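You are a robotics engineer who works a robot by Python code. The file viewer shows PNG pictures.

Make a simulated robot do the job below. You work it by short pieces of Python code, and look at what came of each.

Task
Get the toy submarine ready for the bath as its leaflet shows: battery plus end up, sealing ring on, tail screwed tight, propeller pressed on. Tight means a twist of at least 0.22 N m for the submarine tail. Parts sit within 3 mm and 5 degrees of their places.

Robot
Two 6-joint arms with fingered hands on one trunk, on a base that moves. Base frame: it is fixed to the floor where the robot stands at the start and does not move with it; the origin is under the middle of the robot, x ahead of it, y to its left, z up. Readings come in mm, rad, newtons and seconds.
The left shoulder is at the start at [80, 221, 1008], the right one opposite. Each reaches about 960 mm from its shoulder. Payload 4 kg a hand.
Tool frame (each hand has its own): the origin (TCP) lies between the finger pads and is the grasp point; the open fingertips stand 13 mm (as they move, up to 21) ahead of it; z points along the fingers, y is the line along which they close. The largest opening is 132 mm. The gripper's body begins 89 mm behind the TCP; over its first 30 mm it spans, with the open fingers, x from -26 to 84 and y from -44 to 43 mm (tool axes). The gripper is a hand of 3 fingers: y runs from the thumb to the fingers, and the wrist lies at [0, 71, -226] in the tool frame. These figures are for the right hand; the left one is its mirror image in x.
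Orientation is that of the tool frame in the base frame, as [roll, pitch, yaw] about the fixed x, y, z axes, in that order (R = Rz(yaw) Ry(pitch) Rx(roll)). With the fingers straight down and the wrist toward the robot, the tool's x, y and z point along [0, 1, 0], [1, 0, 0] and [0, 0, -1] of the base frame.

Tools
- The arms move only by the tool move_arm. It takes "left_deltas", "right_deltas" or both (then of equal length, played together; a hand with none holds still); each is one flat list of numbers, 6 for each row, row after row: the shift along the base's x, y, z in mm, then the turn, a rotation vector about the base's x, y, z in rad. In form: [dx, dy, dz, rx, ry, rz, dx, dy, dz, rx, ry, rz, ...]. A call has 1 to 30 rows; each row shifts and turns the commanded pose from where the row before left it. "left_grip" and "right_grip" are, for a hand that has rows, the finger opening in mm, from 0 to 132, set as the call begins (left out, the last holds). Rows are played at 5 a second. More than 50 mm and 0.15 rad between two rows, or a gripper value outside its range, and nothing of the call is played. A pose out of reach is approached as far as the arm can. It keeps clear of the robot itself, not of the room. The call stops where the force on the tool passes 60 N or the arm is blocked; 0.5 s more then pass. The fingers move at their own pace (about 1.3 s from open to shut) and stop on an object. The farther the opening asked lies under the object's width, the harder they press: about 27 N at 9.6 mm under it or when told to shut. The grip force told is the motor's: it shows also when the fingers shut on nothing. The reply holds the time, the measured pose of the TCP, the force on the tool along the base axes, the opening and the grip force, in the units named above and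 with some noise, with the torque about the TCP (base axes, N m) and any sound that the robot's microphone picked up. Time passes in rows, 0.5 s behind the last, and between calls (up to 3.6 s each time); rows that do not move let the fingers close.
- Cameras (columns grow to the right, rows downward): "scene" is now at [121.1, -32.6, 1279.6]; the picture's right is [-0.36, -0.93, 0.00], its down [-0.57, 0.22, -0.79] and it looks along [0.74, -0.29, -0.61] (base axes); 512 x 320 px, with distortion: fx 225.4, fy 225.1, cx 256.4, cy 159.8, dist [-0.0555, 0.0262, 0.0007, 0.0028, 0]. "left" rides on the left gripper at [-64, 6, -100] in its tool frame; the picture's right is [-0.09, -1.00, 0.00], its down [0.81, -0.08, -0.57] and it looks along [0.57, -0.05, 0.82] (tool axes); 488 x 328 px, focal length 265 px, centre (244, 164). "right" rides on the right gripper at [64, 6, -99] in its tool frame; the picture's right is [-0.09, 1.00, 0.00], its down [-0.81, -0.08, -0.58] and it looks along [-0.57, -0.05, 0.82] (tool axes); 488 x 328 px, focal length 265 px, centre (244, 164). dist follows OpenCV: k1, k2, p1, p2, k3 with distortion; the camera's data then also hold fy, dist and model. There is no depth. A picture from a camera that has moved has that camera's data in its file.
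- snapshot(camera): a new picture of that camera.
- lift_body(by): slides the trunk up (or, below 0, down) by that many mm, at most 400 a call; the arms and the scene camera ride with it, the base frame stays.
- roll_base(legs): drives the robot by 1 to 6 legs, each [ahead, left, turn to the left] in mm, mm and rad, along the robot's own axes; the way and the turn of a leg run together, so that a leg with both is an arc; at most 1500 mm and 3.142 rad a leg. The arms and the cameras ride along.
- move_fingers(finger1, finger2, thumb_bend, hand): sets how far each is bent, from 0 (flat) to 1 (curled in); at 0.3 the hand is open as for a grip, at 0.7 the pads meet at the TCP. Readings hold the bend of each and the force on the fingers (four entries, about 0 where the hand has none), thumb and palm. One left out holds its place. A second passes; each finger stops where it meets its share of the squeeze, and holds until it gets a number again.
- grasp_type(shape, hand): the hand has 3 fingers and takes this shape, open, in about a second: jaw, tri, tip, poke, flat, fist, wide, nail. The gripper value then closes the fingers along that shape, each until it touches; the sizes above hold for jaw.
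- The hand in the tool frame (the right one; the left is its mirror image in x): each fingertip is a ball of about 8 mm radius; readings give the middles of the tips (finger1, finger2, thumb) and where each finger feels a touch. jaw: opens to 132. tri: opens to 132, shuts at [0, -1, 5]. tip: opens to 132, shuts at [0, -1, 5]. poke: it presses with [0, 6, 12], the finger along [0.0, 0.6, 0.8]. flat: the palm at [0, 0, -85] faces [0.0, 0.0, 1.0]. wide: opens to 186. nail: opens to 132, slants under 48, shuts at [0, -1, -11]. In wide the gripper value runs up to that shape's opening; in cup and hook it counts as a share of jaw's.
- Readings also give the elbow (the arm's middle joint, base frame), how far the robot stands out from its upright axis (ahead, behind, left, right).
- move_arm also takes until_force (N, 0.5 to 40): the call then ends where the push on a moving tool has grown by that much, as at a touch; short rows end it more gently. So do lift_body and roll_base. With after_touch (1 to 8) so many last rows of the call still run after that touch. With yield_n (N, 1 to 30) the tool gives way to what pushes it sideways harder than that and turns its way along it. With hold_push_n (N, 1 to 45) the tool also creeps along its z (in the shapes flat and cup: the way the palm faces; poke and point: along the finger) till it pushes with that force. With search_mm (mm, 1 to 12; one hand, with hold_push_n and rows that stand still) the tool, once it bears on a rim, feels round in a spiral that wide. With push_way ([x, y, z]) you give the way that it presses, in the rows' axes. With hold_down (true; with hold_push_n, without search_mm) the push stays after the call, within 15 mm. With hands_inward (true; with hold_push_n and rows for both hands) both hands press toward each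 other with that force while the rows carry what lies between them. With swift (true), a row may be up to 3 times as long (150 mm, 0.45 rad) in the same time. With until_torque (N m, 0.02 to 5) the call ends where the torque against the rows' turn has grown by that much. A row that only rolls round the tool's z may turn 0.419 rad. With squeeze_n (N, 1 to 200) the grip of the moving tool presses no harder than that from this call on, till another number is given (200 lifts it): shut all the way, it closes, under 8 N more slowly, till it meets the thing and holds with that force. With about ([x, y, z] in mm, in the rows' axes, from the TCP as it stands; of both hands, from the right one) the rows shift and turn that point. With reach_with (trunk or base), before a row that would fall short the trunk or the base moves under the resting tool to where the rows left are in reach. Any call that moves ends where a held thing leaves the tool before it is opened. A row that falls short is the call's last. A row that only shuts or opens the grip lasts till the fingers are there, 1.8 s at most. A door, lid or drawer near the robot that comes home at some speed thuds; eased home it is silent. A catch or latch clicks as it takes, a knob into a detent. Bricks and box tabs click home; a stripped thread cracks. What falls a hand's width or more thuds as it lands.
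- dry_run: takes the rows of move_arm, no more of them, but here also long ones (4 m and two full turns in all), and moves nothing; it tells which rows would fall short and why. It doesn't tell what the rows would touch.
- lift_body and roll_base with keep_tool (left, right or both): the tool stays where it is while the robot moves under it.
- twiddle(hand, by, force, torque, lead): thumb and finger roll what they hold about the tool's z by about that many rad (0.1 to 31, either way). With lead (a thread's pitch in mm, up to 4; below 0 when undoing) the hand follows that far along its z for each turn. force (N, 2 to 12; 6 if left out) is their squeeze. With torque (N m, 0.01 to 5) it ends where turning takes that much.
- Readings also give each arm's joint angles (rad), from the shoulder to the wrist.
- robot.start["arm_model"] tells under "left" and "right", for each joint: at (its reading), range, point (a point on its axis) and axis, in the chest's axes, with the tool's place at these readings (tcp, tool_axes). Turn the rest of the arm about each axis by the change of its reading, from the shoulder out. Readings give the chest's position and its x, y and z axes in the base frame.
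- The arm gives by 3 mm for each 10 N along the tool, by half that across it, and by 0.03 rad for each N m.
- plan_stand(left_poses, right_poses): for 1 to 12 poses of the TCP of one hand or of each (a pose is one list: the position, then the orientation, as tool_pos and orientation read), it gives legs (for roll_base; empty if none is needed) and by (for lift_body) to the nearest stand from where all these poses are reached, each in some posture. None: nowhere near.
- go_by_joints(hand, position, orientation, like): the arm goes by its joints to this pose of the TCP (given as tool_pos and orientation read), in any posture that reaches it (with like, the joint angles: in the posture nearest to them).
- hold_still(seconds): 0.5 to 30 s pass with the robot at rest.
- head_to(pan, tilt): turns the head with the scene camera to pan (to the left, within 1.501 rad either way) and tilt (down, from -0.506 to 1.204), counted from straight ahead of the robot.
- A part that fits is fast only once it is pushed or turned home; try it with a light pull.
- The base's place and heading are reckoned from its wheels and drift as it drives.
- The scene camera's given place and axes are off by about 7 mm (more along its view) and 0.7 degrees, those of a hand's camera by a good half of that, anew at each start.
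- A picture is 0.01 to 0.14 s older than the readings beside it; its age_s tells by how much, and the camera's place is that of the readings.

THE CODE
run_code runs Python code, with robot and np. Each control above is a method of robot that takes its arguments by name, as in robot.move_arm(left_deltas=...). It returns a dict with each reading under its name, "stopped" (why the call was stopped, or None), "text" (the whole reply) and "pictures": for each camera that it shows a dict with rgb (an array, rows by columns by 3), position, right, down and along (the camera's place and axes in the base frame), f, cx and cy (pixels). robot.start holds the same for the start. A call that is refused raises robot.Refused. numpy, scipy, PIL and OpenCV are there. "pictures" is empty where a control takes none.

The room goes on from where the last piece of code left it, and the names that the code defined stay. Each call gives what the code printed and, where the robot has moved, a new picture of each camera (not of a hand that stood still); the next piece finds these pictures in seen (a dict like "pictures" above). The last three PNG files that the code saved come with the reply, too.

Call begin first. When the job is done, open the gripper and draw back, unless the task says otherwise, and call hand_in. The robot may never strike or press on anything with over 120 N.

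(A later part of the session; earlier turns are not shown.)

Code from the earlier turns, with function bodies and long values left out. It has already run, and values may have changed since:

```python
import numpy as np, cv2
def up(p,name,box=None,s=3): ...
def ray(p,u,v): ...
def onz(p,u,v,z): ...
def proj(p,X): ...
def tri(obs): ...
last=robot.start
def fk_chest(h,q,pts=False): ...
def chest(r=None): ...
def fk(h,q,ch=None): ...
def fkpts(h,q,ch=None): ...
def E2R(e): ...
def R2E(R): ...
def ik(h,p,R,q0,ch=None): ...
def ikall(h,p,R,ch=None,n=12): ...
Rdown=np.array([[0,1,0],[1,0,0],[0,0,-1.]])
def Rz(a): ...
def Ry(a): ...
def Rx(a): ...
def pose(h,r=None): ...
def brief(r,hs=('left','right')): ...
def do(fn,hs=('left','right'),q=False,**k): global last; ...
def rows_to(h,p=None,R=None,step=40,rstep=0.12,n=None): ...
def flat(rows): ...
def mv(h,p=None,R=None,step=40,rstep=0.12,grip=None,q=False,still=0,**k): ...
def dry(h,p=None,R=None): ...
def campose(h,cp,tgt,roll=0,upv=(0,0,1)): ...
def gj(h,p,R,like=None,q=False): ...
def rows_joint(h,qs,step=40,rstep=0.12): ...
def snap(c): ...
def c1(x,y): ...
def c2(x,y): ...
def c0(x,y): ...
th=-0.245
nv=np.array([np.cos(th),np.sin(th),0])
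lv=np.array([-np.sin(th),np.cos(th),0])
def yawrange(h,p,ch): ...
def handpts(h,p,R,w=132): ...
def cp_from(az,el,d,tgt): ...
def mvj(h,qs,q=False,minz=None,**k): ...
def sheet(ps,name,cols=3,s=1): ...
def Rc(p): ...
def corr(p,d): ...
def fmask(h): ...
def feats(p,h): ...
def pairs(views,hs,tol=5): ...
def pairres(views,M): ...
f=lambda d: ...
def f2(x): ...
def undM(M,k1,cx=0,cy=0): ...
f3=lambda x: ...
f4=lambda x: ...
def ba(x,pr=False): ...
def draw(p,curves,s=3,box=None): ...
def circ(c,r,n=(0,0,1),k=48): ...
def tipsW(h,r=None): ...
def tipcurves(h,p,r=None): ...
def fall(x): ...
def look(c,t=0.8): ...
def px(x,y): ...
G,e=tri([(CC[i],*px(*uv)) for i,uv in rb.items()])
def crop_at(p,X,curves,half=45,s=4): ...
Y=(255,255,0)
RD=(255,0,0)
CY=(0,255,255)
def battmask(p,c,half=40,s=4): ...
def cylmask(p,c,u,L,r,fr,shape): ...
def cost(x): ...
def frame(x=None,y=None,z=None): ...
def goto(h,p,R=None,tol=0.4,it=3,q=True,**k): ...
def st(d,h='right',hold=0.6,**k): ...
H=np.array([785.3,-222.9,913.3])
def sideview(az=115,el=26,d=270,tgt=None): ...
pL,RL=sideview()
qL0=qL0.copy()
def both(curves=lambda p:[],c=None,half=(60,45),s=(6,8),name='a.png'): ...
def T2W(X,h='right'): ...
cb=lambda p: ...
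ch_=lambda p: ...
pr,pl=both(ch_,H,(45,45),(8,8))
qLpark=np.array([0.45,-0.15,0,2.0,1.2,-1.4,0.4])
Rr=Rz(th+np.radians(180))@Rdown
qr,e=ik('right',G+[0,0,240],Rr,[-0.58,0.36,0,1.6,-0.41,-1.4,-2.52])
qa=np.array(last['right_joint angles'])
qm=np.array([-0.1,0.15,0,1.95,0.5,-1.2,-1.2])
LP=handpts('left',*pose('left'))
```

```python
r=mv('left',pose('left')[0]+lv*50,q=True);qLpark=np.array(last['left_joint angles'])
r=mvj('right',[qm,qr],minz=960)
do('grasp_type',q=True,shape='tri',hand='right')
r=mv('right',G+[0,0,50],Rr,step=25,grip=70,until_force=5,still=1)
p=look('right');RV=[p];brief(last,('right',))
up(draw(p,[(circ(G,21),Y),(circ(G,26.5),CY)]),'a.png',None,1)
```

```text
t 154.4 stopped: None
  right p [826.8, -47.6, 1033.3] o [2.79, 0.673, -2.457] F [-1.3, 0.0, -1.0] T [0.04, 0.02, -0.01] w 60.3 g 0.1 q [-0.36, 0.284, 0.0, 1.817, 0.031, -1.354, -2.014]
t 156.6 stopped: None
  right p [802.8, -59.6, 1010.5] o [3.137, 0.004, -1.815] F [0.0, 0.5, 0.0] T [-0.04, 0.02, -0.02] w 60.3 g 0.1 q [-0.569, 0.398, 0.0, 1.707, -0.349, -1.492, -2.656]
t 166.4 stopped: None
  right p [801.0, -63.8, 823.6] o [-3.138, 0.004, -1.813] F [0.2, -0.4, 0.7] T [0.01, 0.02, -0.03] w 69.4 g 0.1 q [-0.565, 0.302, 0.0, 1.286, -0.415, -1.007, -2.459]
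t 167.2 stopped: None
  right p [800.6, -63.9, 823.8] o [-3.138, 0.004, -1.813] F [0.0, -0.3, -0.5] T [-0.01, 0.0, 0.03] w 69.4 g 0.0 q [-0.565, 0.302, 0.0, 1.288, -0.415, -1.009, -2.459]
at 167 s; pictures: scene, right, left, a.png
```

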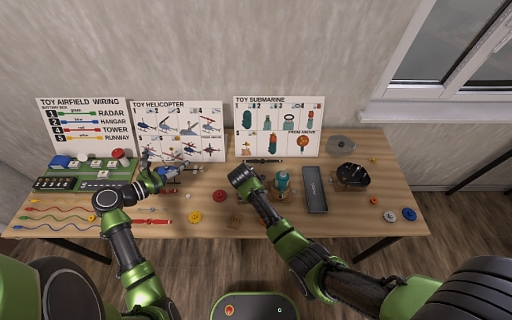

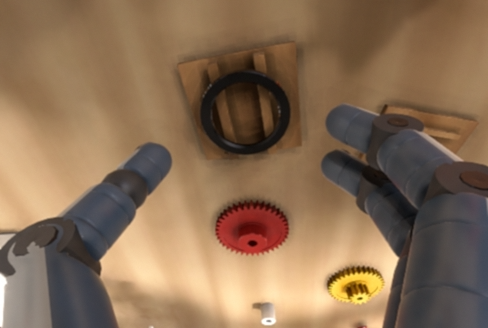

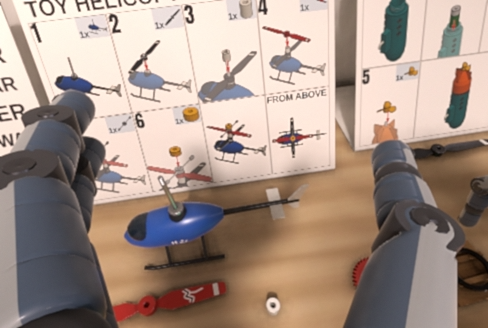

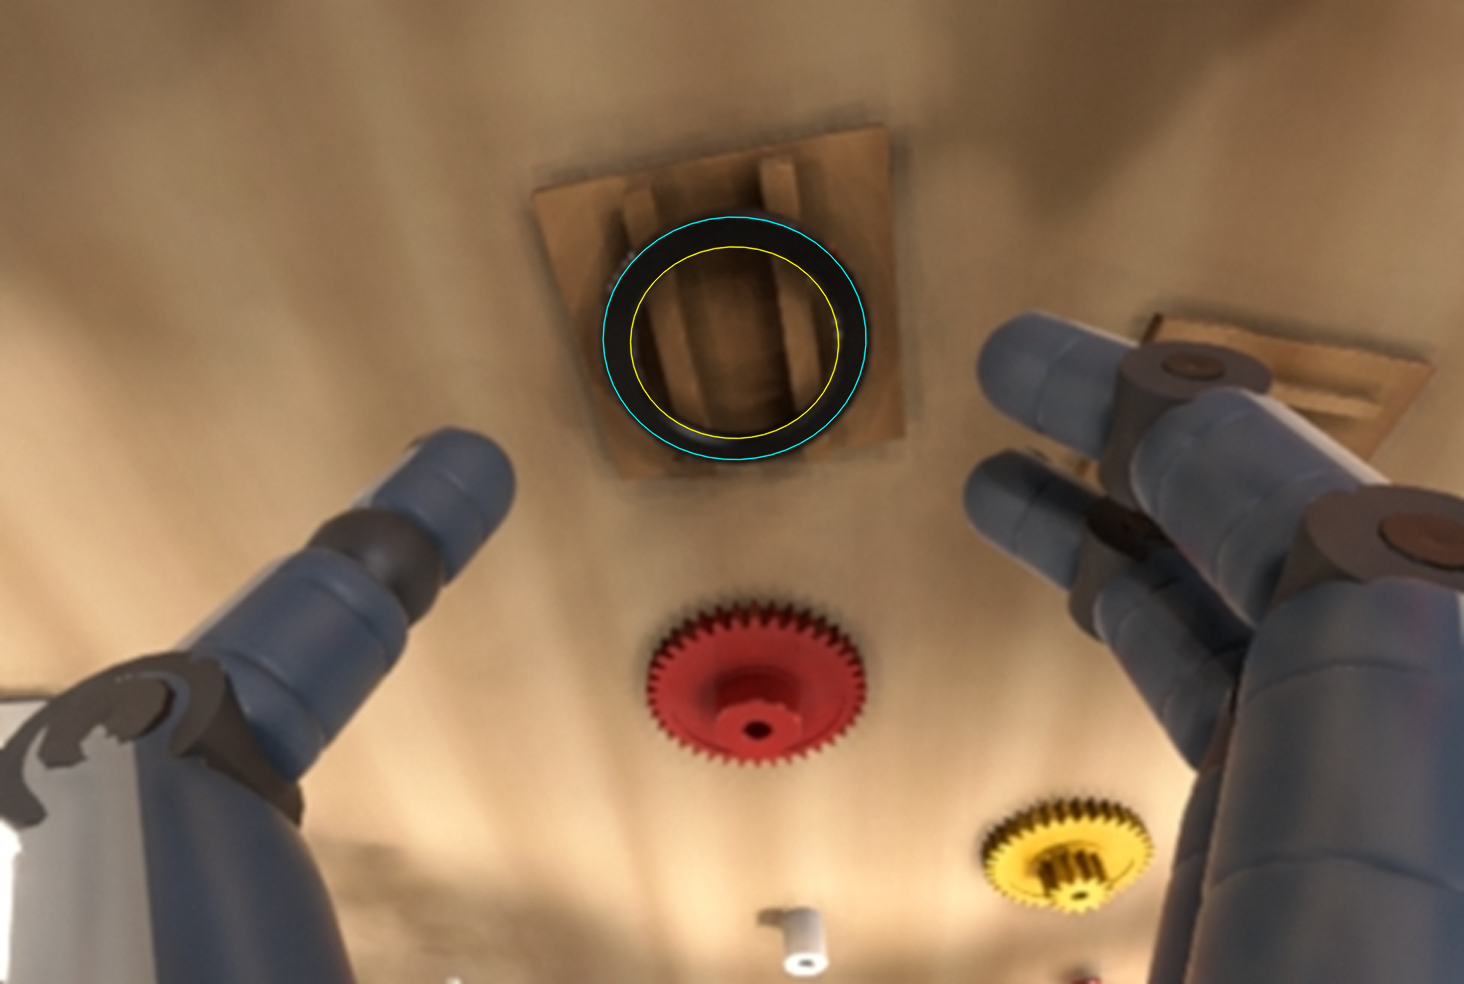

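```python
r=mv('right',G+[0,0,20],Rr,step=10,q=True,still=1)
r=mv('right',G+[0,0,5],Rr,step=3,until_force=3,grip=66,still=1)
p=look('right');RV.append(p);brief(last,('right',));print(last['right_fingertips'],last['right_mean force'],last['right_finger forces'])
up(draw(p,[(circ(G,21),Y),(circ(G,26.5),CY)]+tipcurves('right',p)),'a.png',None,1)
```

```text
t 169.9 stopped: None
  right p [800.0, -61.5, 776.7] o [3.141, 0.0, -1.815] F [0.7, 0.0, 1.3] T [0.01, 0.01, 0.01] w 65.3 g 0.2 q [-0.571, 0.33, 0.0, 1.11, -0.464, -0.878, -2.375]
t 170.7 stopped: None
  right p [800.1, -61.5, 776.7] o [3.141, 0.0, -1.813] F [0.2, 0.6, -0.2] T [0.02, 0.01, 0.01] w 65.3 g 0.0 q [-0.571, 0.33, 0.0, 1.11, -0.464, -0.878, -2.377]
[[11.6, 40.3, 5.5], [-12.3, 40.0, 5.7], [-0.1, -42.2, 3.9]] [-0.15, -0.12, -0.05] [0.0, 0.0, 0.0, 0.1, 0.0, 0.1]
at 171 s; pictures: scene, right, a.png
```

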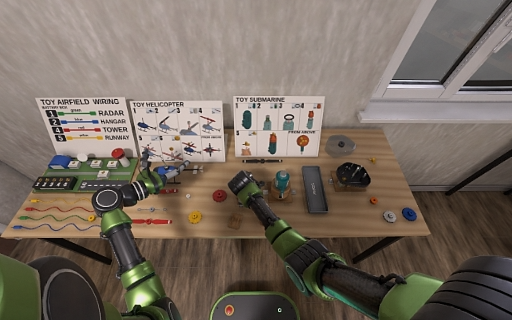

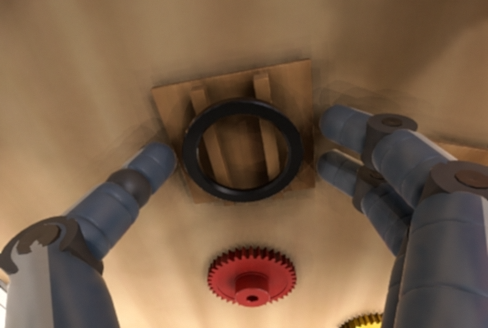

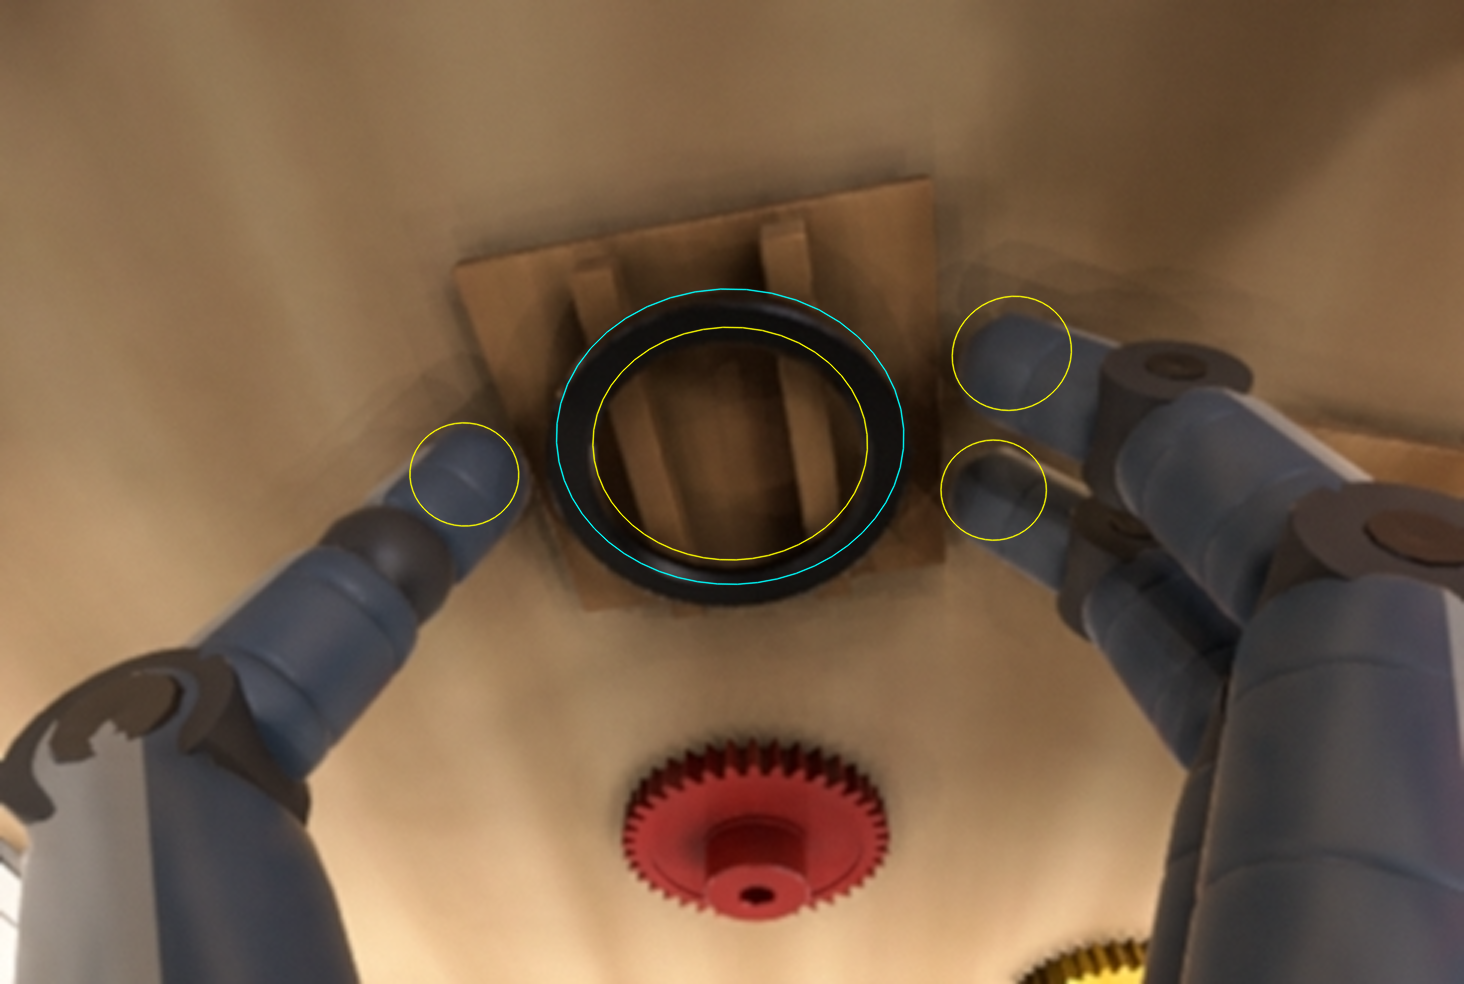

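```python
st(nv*2.2+lv*2.0)
r=do('move_arm',('right',),right_deltas=[0]*6*3,right_grip=0,squeeze_n=6)
p=look('right');brief(last,('right',));print(last['right_fingertips'],last['right_finger forces'],last.get('right_touch'),last['right_mean force'])
up(p,'a.png',(120,50,380,250),5)
```

```text
[2.619 1.407 0.    0.    0.    0.   ] [803.9, -59.0, 776.5] [803.7, -59.1, 776.3] [3.141, 0.0, -1.813] [-0.2, 0.1, 0.4]
t 173.4 stopped: None
  right p [803.6, -59.0, 777.0] o [3.141, 0.0, -1.813] F [-0.1, -0.3, 2.6] T [0.04, 0.08, 0.01] w 49.2 g 6.0 q [-0.572, 0.339, 0.0, 1.098, -0.466, -0.876, -2.375]
t 174.2 stopped: None
  right p [803.6, -59.0, 776.9] o [3.14, 0.001, -1.813] F [-0.4, 0.3, 2.4] T [0.02, 0.09, 0.0] w 50.2 g 5.7 q [-0.572, 0.34, 0.0, 1.098, -0.464, -0.878, -2.375]
[[11.6, 33.0, 5.0], [-12.0, 32.9, 5.3], [0.0, -34.5, 4.1]] [3.4, 3.9, 0.0, 0.0, 6.5, 0.0] [[10.3, 26.6, 6.4], [-15.0, 33.2, 13.1], [3.2, -31.7, 9.3]] [0.22, 0.06, 2.11]
at 174 s; pictures: scene, right, a.png
```

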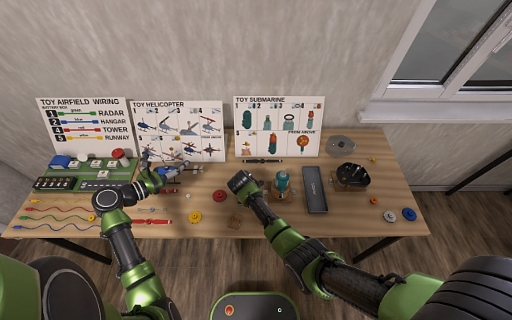

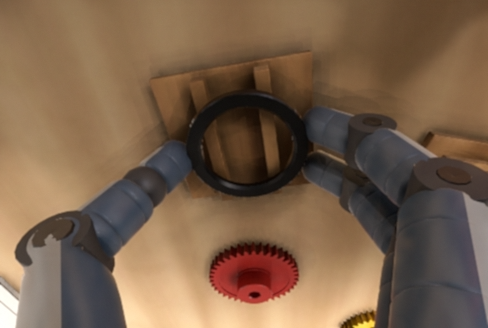

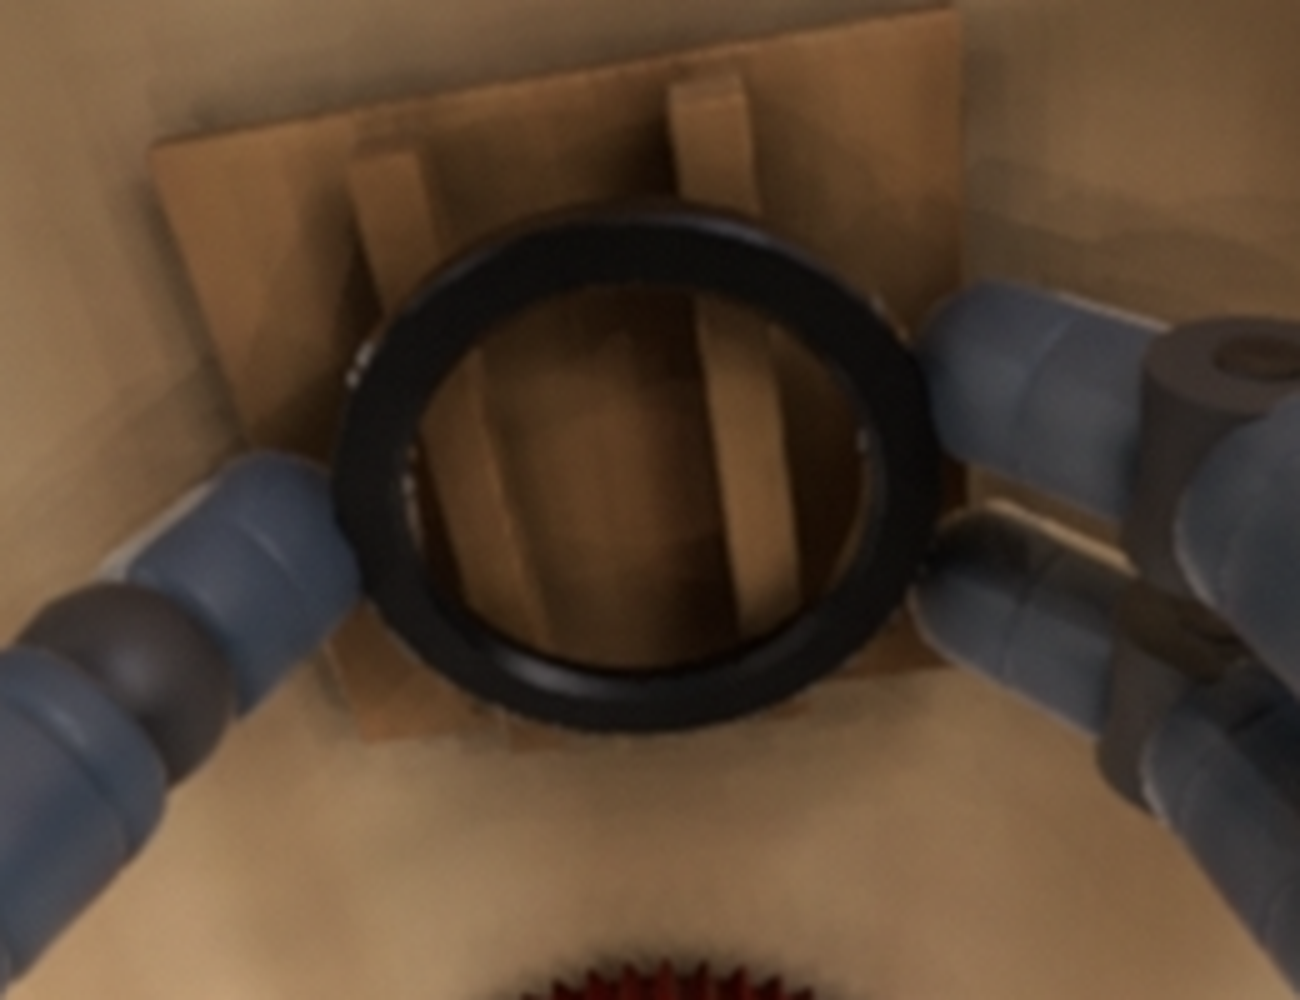

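```python
def fing(h='right'): print('  w',last[h+'_width'],last[h+'_fingertips'],last[h+'_finger forces'],last.get(h+'_touch'),last.get(h+'_mean force'))
st([0,0,2]);fing()
st([0,0,2]);fing()
st([0,0,5]);fing()
p=look('right');up(p,'a.png',(120,50,380,250),5)
```

```text
[0 0 2 0 0 0] [803.0, -59.7, 778.2] [803.3, -59.7, 778.4] [3.141, 0.0, -1.813] [0.0, -0.1, 0.0]
  w 49.4 [[11.6, 33.0, 5.0], [-11.4, 32.4, 5.3], [1.0, -33.0, 3.5]] [3.7, 2.1, 0.1, 0.1, 5.8, 0.0] [[9.8, 27.0, 4.6], [-7.3, 31.7, 14.2], [0.4, -29.6, 7.2]] [0.26, 0.06, -0.23]
[0 0 2 0 0 0] [802.5, -59.6, 778.4] [802.5, -59.7, 778.4] [3.141, 0.0, -1.813] [0.5, 0.2, -0.8]
  w 49.4 [[11.6, 33.0, 5.0], [-11.4, 32.4, 5.3], [1.0, -33.0, 3.5]] [3.8, 2.1, 0.0, 0.1, 5.7, 0.0] [[10.7, 27.0, 4.9], [-6.6, 32.2, 14.7], [-0.2, -30.5, 7.3]] [-0.28, 0.38, -0.35]
[0 0 5 0 0 0] [803.1, -59.9, 785.8] [803.2, -59.9, 785.9] [3.141, 0.0, -1.813] [0.5, 0.0, -0.3]
  w 49.4 [[11.6, 33.0, 5.0], [-11.4, 32.4, 5.3], [1.0, -33.0, 3.5]] [3.8, 2.1, 0.0, 0.0, 5.8, 0.0] [[10.2, 27.2, 4.9], [-6.8, 32.1, 14.6], [-0.8, -30.5, 6.9]] [0.0, 0.23, -0.27]
at 179 s; pictures: scene, right, a.png
```

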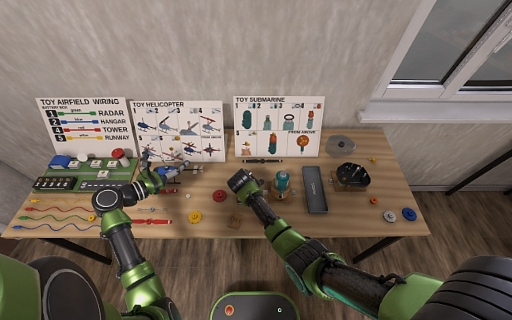

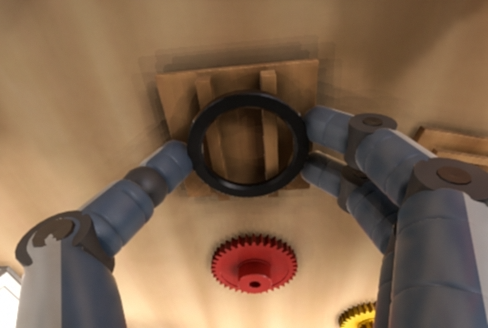

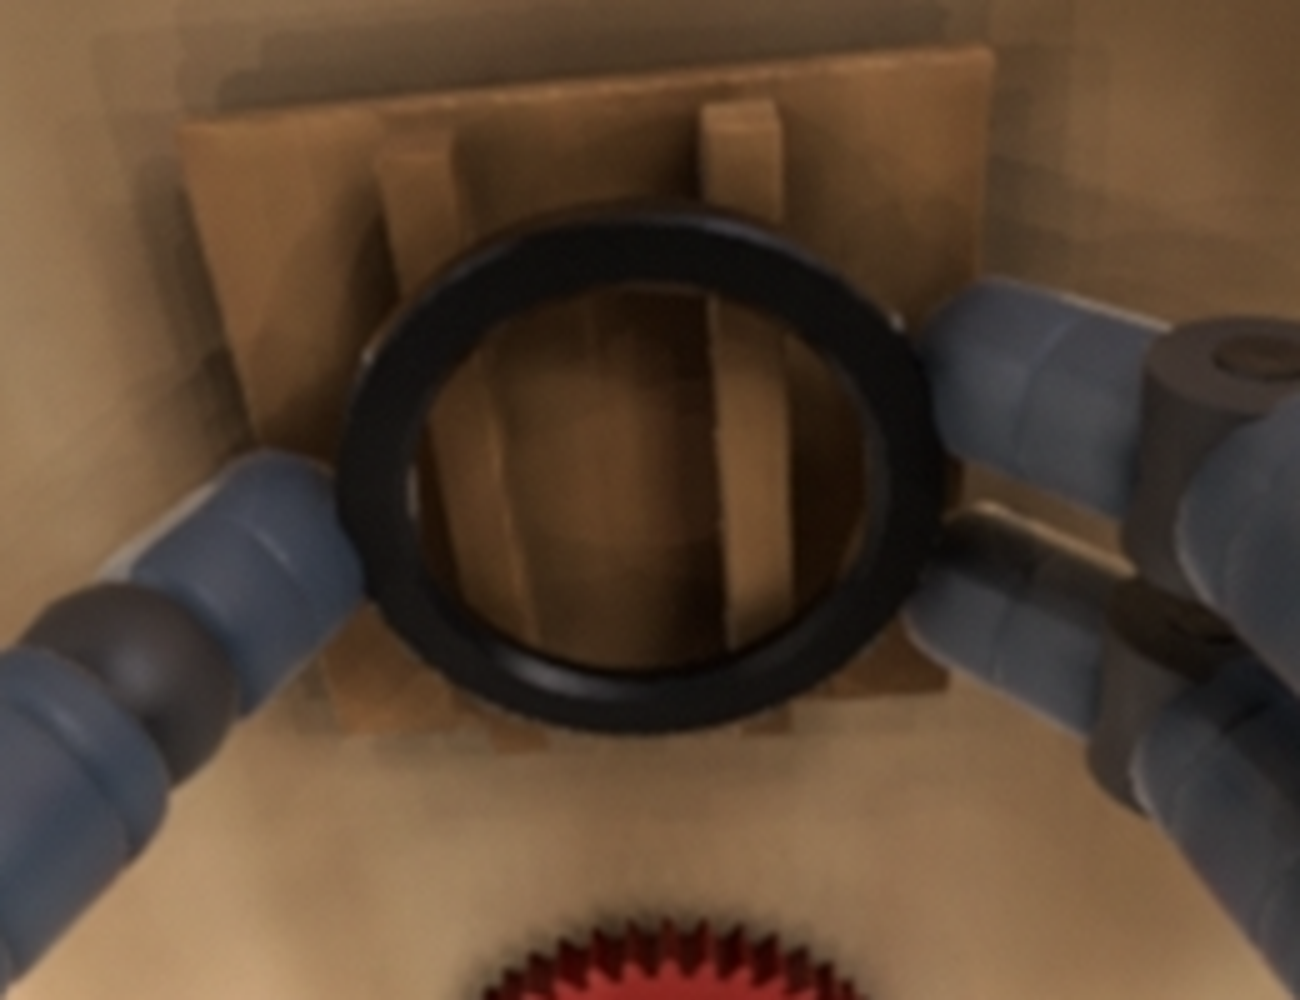

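```python
r=do('move_arm',('right',),right_deltas=[0,0,-1,0,0,0]*9,until_force=1.5)
r=do('hold_still',('right',),seconds=0.5);fing()
r=do('move_arm',('right',),right_deltas=[0]*6*3,right_grip=62)
st([0,0,3.5])
p=look('right');up(p,'a.png',(120,50,380,250),5);fing()
```

```text
t 181.3 stopped: stopped in row 9 (right hand): the force on the tool changed by as much as was asked; the commanded pose now lies on the row's line, as far along as the tool got
  right p [802.9, -59.5, 777.6] o [3.141, 0.0, -1.813] F [-0.4, 1.5, 0.5] T [-0.02, -0.04, -0.01] w 49.4 g 5.2 q [-0.572, 0.34, 0.0, 1.096, -0.466, -0.878, -2.375]
t 181.8 stopped: None
  right p [802.7, -59.5, 777.7] o [3.141, 0.0, -1.813] F [0.3, -0.5, -0.5] T [-0.01, 0.03, -0.02] w 49.4 g 6.0 q [-0.572, 0.34, 0.0, 1.098, -0.466, -0.878, -2.374]
  w 49.4 [[11.6, 33.0, 5.0], [-11.4, 32.4, 5.3], [1.0, -33.0, 3.5]] [3.8, 2.3, 0.0, 0.0, 5.9, 0.0] [[10.6, 27.3, 4.7], [-6.8, 31.7, 14.1], [0.0, -30.5, 7.3]] [0.02, 0.09, -0.01]
t 183.4 stopped: None
  right p [802.8, -59.4, 777.8] o [3.141, 0.0, -1.813] F [0.0, -0.5, -0.7] T [-0.01, 0.02, 0.01] w 61.1 g 0.0 q [-0.572, 0.34, 0.0, 1.098, -0.466, -0.878, -2.374]
[0.  0.  3.5 0.  0.  0. ] [802.9, -59.7, 781.0] [802.7, -59.9, 780.9] [3.141, 0.0, -1.813] [-0.3, 0.1, 0.4]
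  w 61.1 [[11.8, 38.6, 5.3], [-11.9, 38.8, 4.9], [0.4, -39.4, 4.5]] [0.0, 0.0, 0.1, 0.0, 0.0, 0.1] None [-0.14, 0.08, 0.23]
at 186 s; pictures: scene, right, a.png
```

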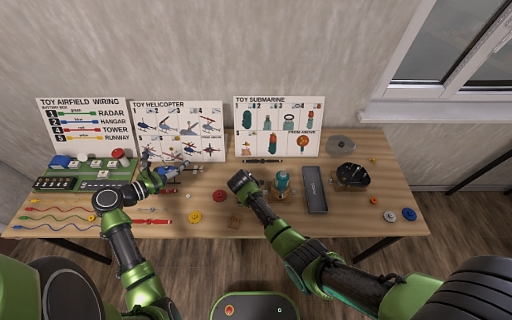

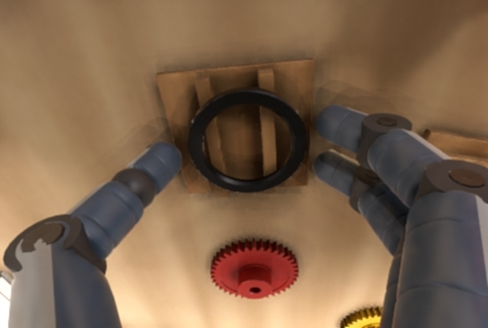

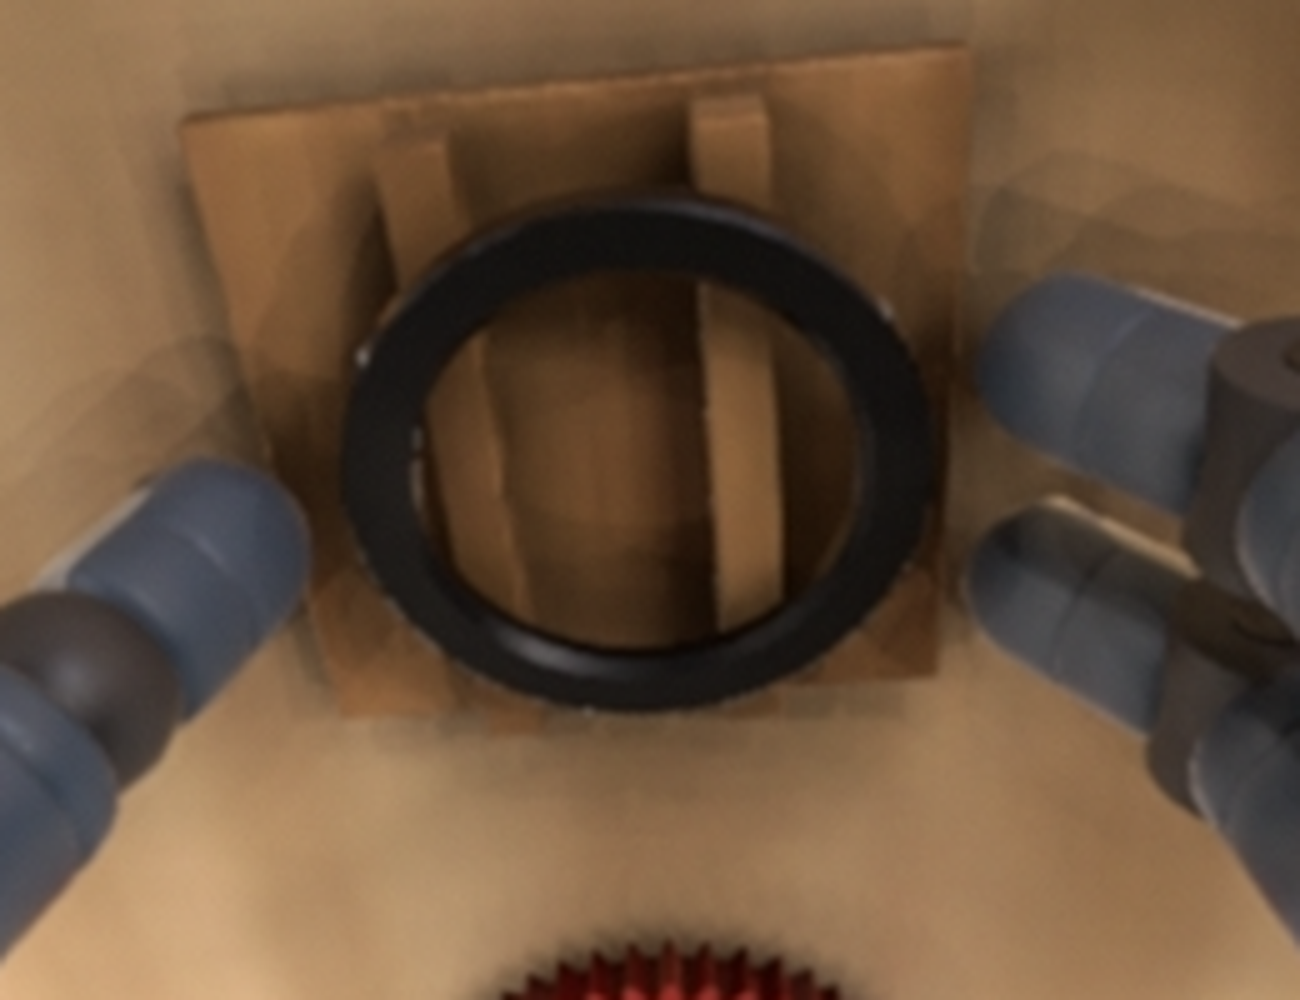

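```python
r=do('move_arm',('right',),right_deltas=[0]*6*3,right_grip=0,squeeze_n=6)
p=look('right');fing()
up(p,'a.png',(120,50,380,250),5)
```

```text
t 186.9 stopped: None
  right p [802.8, -59.9, 780.9] o [3.141, 0.0, -1.813] F [0.8, -0.4, -0.7] T [-0.01, -0.04, 0.0] w 48.0 g 6.0 q [-0.572, 0.337, 0.0, 1.114, -0.463, -0.888, -2.381]
  w 48.0 [[11.7, 32.8, 5.5], [-12.5, 30.5, 4.9], [-0.2, -32.0, 3.8]] [3.2, 2.5, 0.1, 0.0, 5.6, 0.1] [[10.2, 27.1, 5.1], [-9.7, 24.7, 5.3], [0.5, -25.4, 3.6]] [0.23, -0.45, 0.04]
at 188 s; pictures: scene, right, a.png
```

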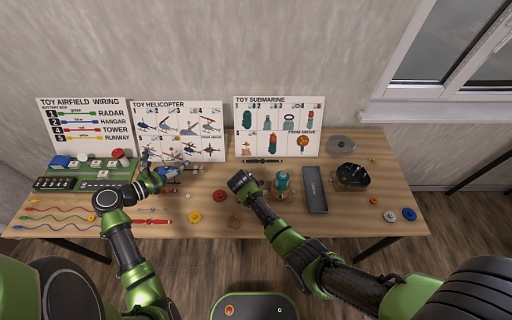

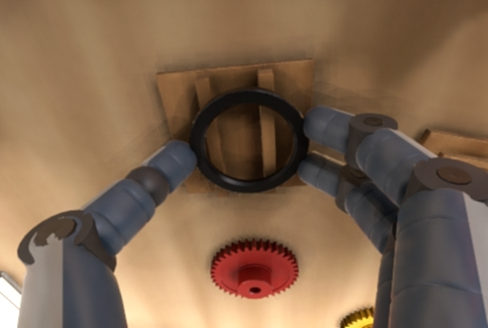

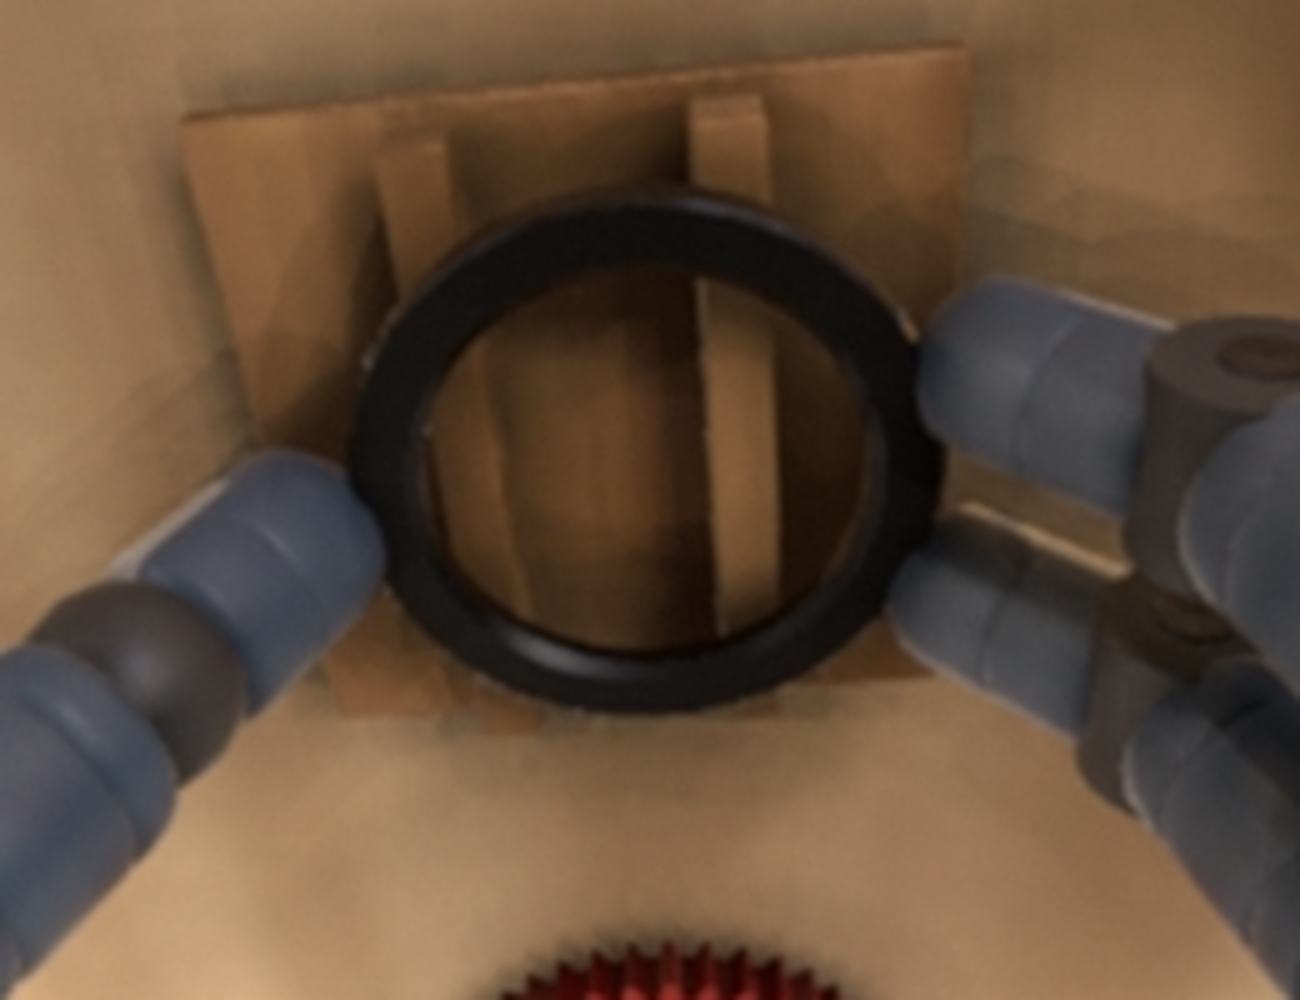

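```python
r=do('move_arm',('right',),right_deltas=[0,0,4,0,0,0]*4)
p=look('right');fing()
up(p,'a.png',(120,50,380,250),5)
```

```text
t 188.9 stopped: None
  right p [802.5, -59.4, 798.9] o [-3.14, 0.0, -1.813] F [0.6, 0.3, 0.1] T [0.01, -0.02, 0.02] w 48.0 g 5.7 q [-0.572, 0.325, 0.0, 1.183, -0.443, -0.939, -2.41]
  w 48.0 [[11.7, 32.8, 5.5], [-12.5, 30.5, 4.9], [-0.2, -32.0, 3.8]] [3.0, 2.5, 0.0, 0.0, 5.7, 0.1] [[10.3, 26.6, 5.6], [-9.3, 24.4, 5.0], [0.0, -26.0, 4.2]] [-0.28, -0.17, 0.29]
at 190 s; pictures: scene, right, a.png
```

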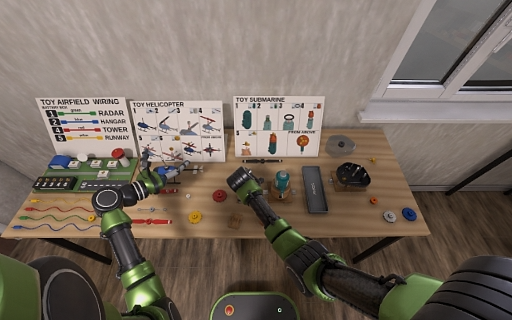

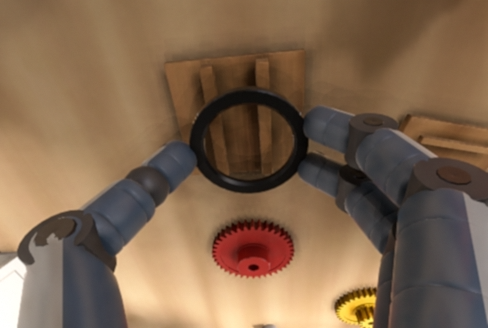

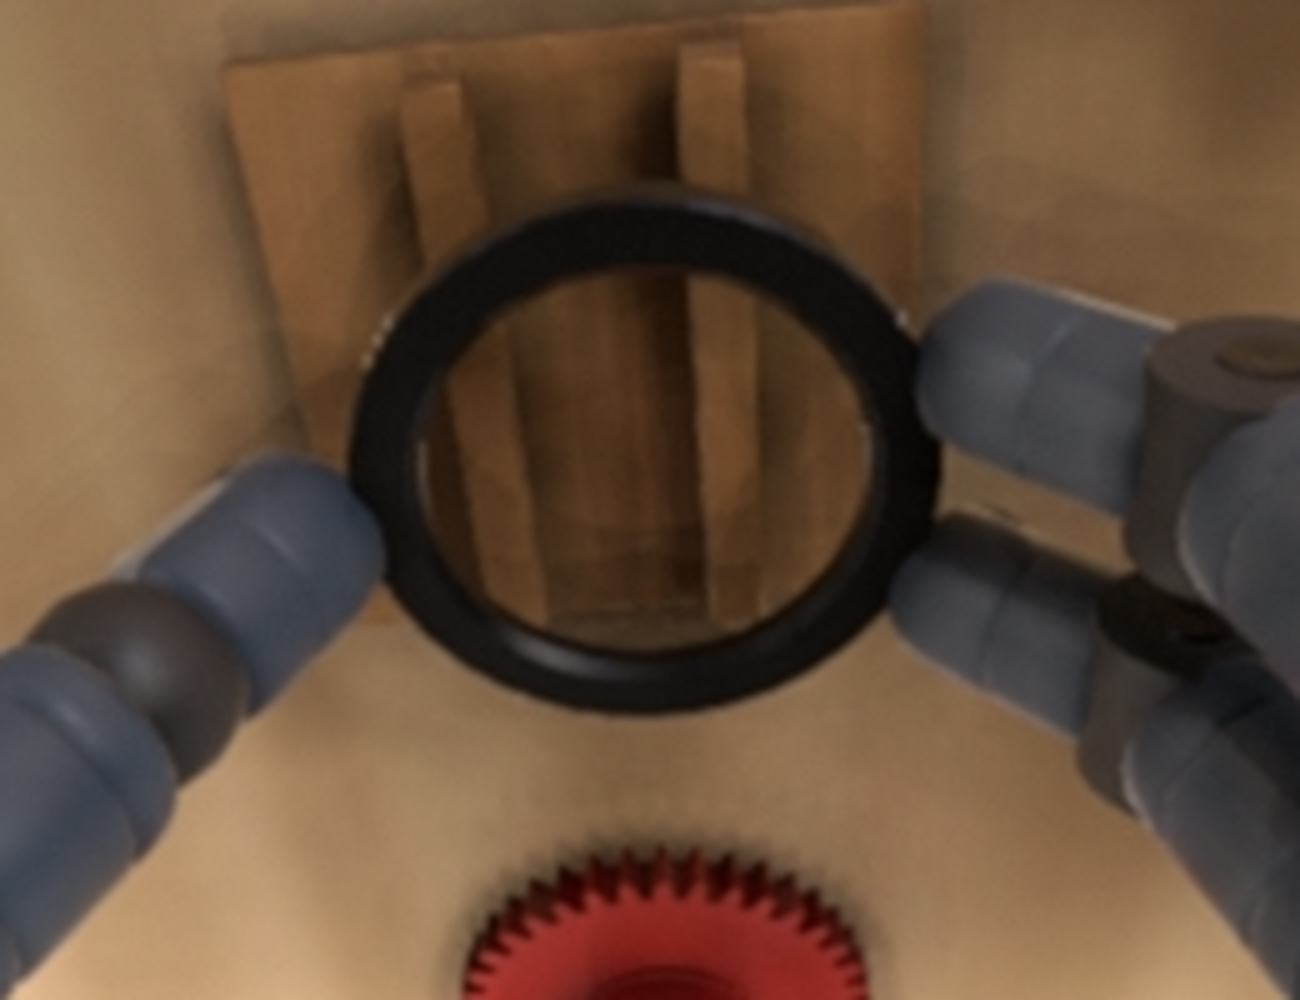

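```python
def Ryaw(d): return Rz(th+np.radians(d))@Rdown
r=mv('right',[802,-60,975],step=25)
Rp=Ryaw(135)
r=mv('right',H+[0,0,45],Rp,step=20,rstep=0.08) if False else mv('right',H+[0,0,62],Rp,step=20,rstep=0.08)
r=mvj('left',[qL0],minz=950,q=True)
r=mv('left',pL,RL,step=20,until_force=8,q=True)
r=mv('right',H+[0,0,30],Rp,step=10,until_force=2,still=1)
RT=np.array([1.0,1.0,8.5])
cr=lambda p:[(circ(H,20),RD),(T2W(circ(RT,27)),CY),(T2W(circ(RT,21)),CY)]
pr,pl=both(cr,H+[0,0,10],(72,45),(5,8));brief(last);fing()
```

```text
t 191.8 stopped: None
  right p [803.7, -59.9, 971.2] o [3.141, 0.0, -1.813] F [0.6, -0.5, 0.0] T [0.03, -0.01, 0.03] w 48.0 g 6.0 q [-0.574, 0.36, 0.0, 1.642, -0.36, -1.396, -2.62]
t 194.3 stopped: None
  right p [786.4, -222.9, 975.9] o [-3.141, 0.004, -2.608] F [0.4, -0.1, 0.4] T [0.02, 0.01, 0.01] w 48.0 g 6.0 q [-0.326, 0.339, 0.0, 1.691, -0.618, -1.653, -2.194]
t 203.5 stopped: None
  right p [784.5, -223.7, 945.2] o [3.141, -0.002, -2.599] F [0.3, 0.6, 0.2] T [0.0, 0.03, -0.03] w 47.8 g 5.9 q [-0.326, 0.311, 0.0, 1.635, -0.613, -1.583, -2.157]
t 204.1 stopped: None
  left p [759.3, -89.5, 994.6] o [0.588, 1.404, -0.789] F [0.8, -1.1, 0.9] T [0.0, -0.03, 0.03] w 132.0 g 0.0 q [0.049, 0.138, 0.0, 1.279, 1.569, -1.883, -0.309]
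  right p [784.5, -223.8, 945.2] o [-3.14, -0.002, -2.599] F [-0.7, -0.3, -0.1] T [0.02, 0.01, -0.04] w 47.8 g 6.1 q [-0.326, 0.309, 0.0, 1.635, -0.613, -1.583, -2.155]
  w 47.8 [[11.7, 32.8, 5.5], [-12.5, 30.5, 4.9], [-0.2, -32.0, 3.8]] [3.4, 2.0, 0.0, 0.1, 5.5, 0.1] [[9.8, 27.3, 5.0], [-9.3, 25.7, 5.0], [-0.3, -25.4, 4.0]] [-0.13, -0.05, -0.1]
at 204 s; pictures: scene, right, left, a.png
```

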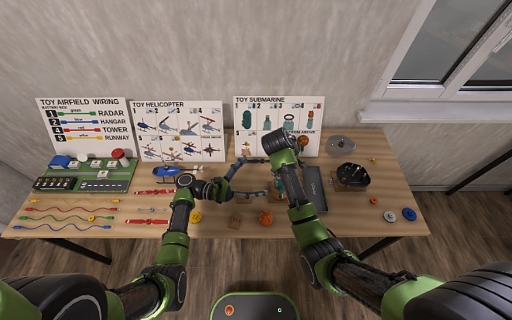

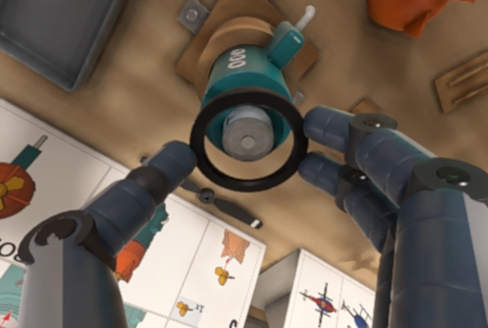

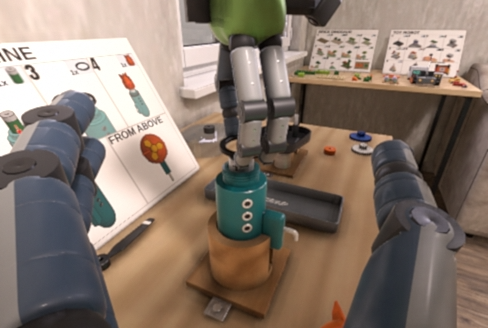

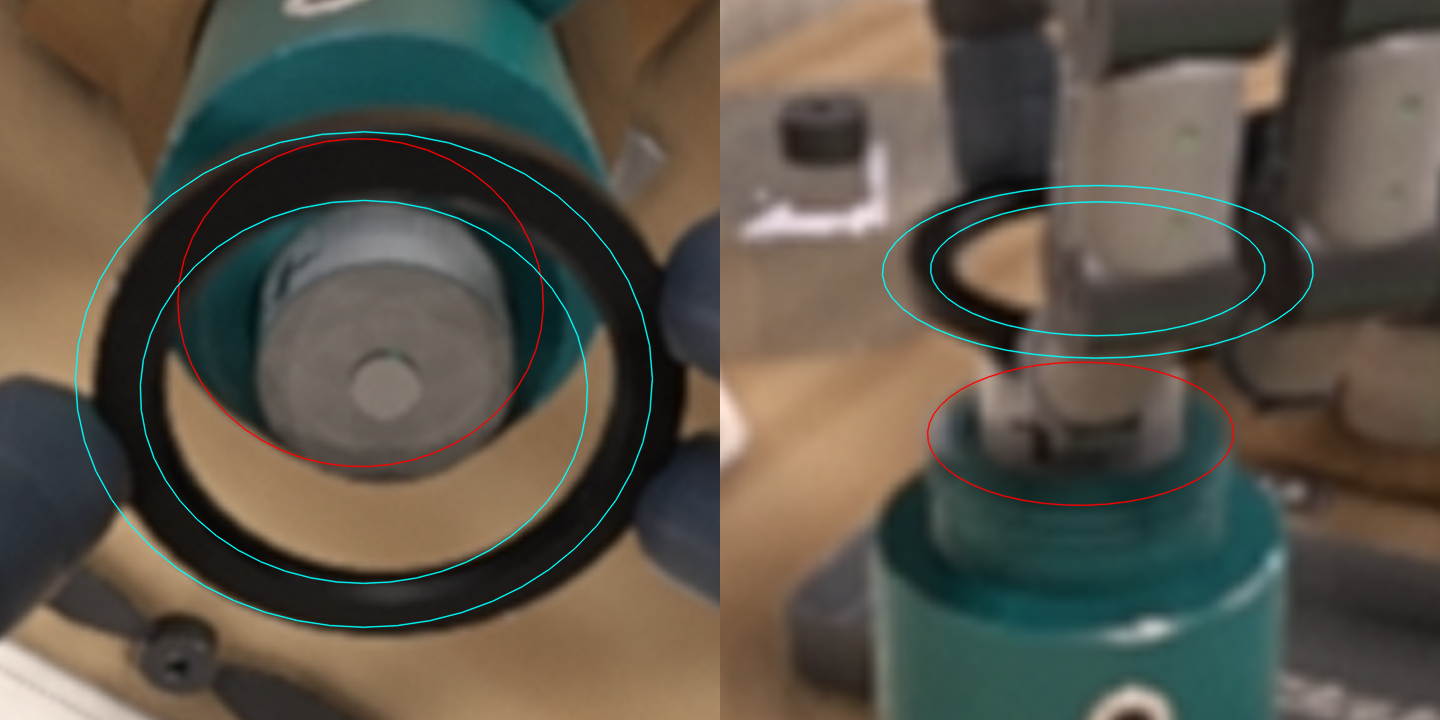

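```python
st([3.2,0.6,-4])
r=do('move_arm',('right',),right_deltas=[0,0,-2,0,0,0]*7,until_force=1.5)
RT=np.array([2.0,3.0,8.5])
pr,pl=both(cr,H+[0,0,0],(72,45),(5,8));brief(last,('right',));fing()
```

```text
[ 3.2  0.6 -4.   0.   0.   0. ] [788.1, -223.5, 941.2] [788.1, -223.5, 941.3] [-3.14, -0.002, -2.599] [0.5, -0.2, 0.3]
t 207.4 stopped: None
  right p [785.8, -222.9, 926.9] o [-3.14, -0.002, -2.599] F [-1.2, -0.5, -0.2] T [0.0, 0.01, -0.02] w 47.8 g 6.1 q [-0.326, 0.304, 0.0, 1.587, -0.613, -1.538, -2.126]
t 208.0 stopped: None
  right p [785.8, -222.8, 926.9] o [-3.14, -0.002, -2.599] F [0.5, -0.5, 0.3] T [0.02, 0.0, -0.01] w 47.8 g 6.0 q [-0.326, 0.304, 0.0, 1.587, -0.613, -1.539, -2.126]
  w 47.8 [[11.7, 32.8, 5.5], [-12.5, 30.5, 4.9], [-0.2, -32.0, 3.8]] [3.5, 2.1, 0.0, 0.0, 5.5, 0.0] [[10.3, 27.8, 5.1], [-9.3, 26.3, 4.6], [-0.1, -25.8, 4.0]] [0.33, -0.13, -0.13]
at 208 s; pictures: scene, right, a.png
```

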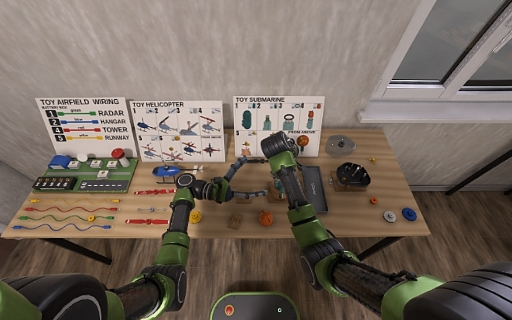

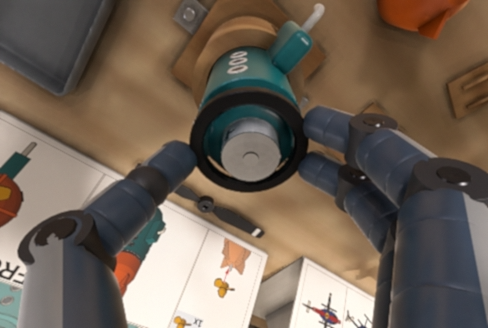

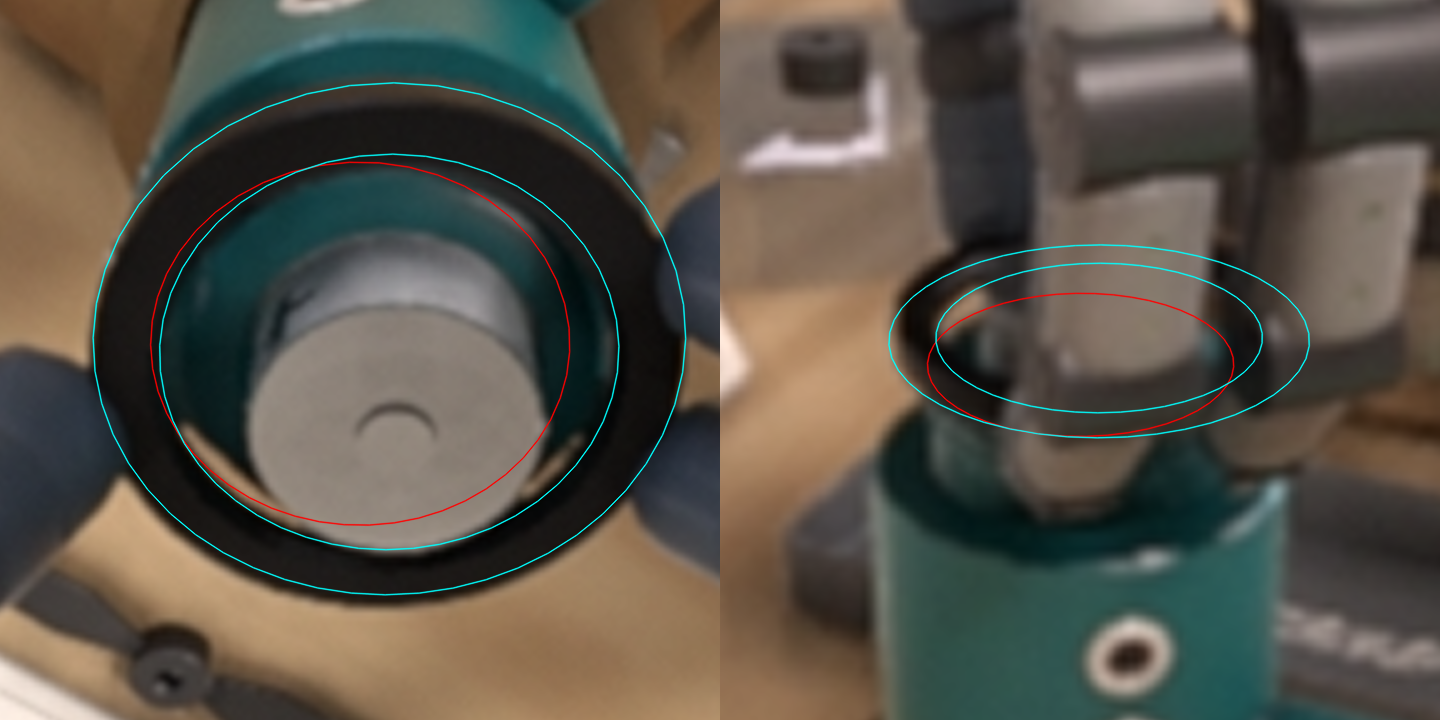

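```python
st([2.2,1.2,-1])
pr,pl=both(cr,H+[0,0,0],(72,45),(5,8));brief(last,('right',));fing()
```

```text
[ 2.2  1.2 -1.   0.   0.   0. ] [789.1, -223.9, 924.3] [789.0, -223.8, 924.5] [-3.14, -0.002, -2.599] [-0.3, -0.2, -0.6]
t 209.8 stopped: None
  right p [788.9, -223.8, 924.5] o [-3.14, -0.002, -2.599] F [0.5, -0.1, 0.4] T [0.02, 0.0, -0.02] w 47.8 g 6.0 q [-0.328, 0.311, 0.0, 1.574, -0.614, -1.534, -2.121]
  w 47.8 [[11.7, 32.8, 5.5], [-12.5, 30.5, 4.9], [-0.2, -32.0, 3.8]] [3.5, 2.1, 0.0, 0.0, 5.5, 0.0] [[10.9, 27.1, 4.5], [-9.0, 26.1, 3.9], [-0.3, -25.7, 4.0]] [-0.22, 0.08, -0.21]
at 210 s; pictures: scene, a.png
```

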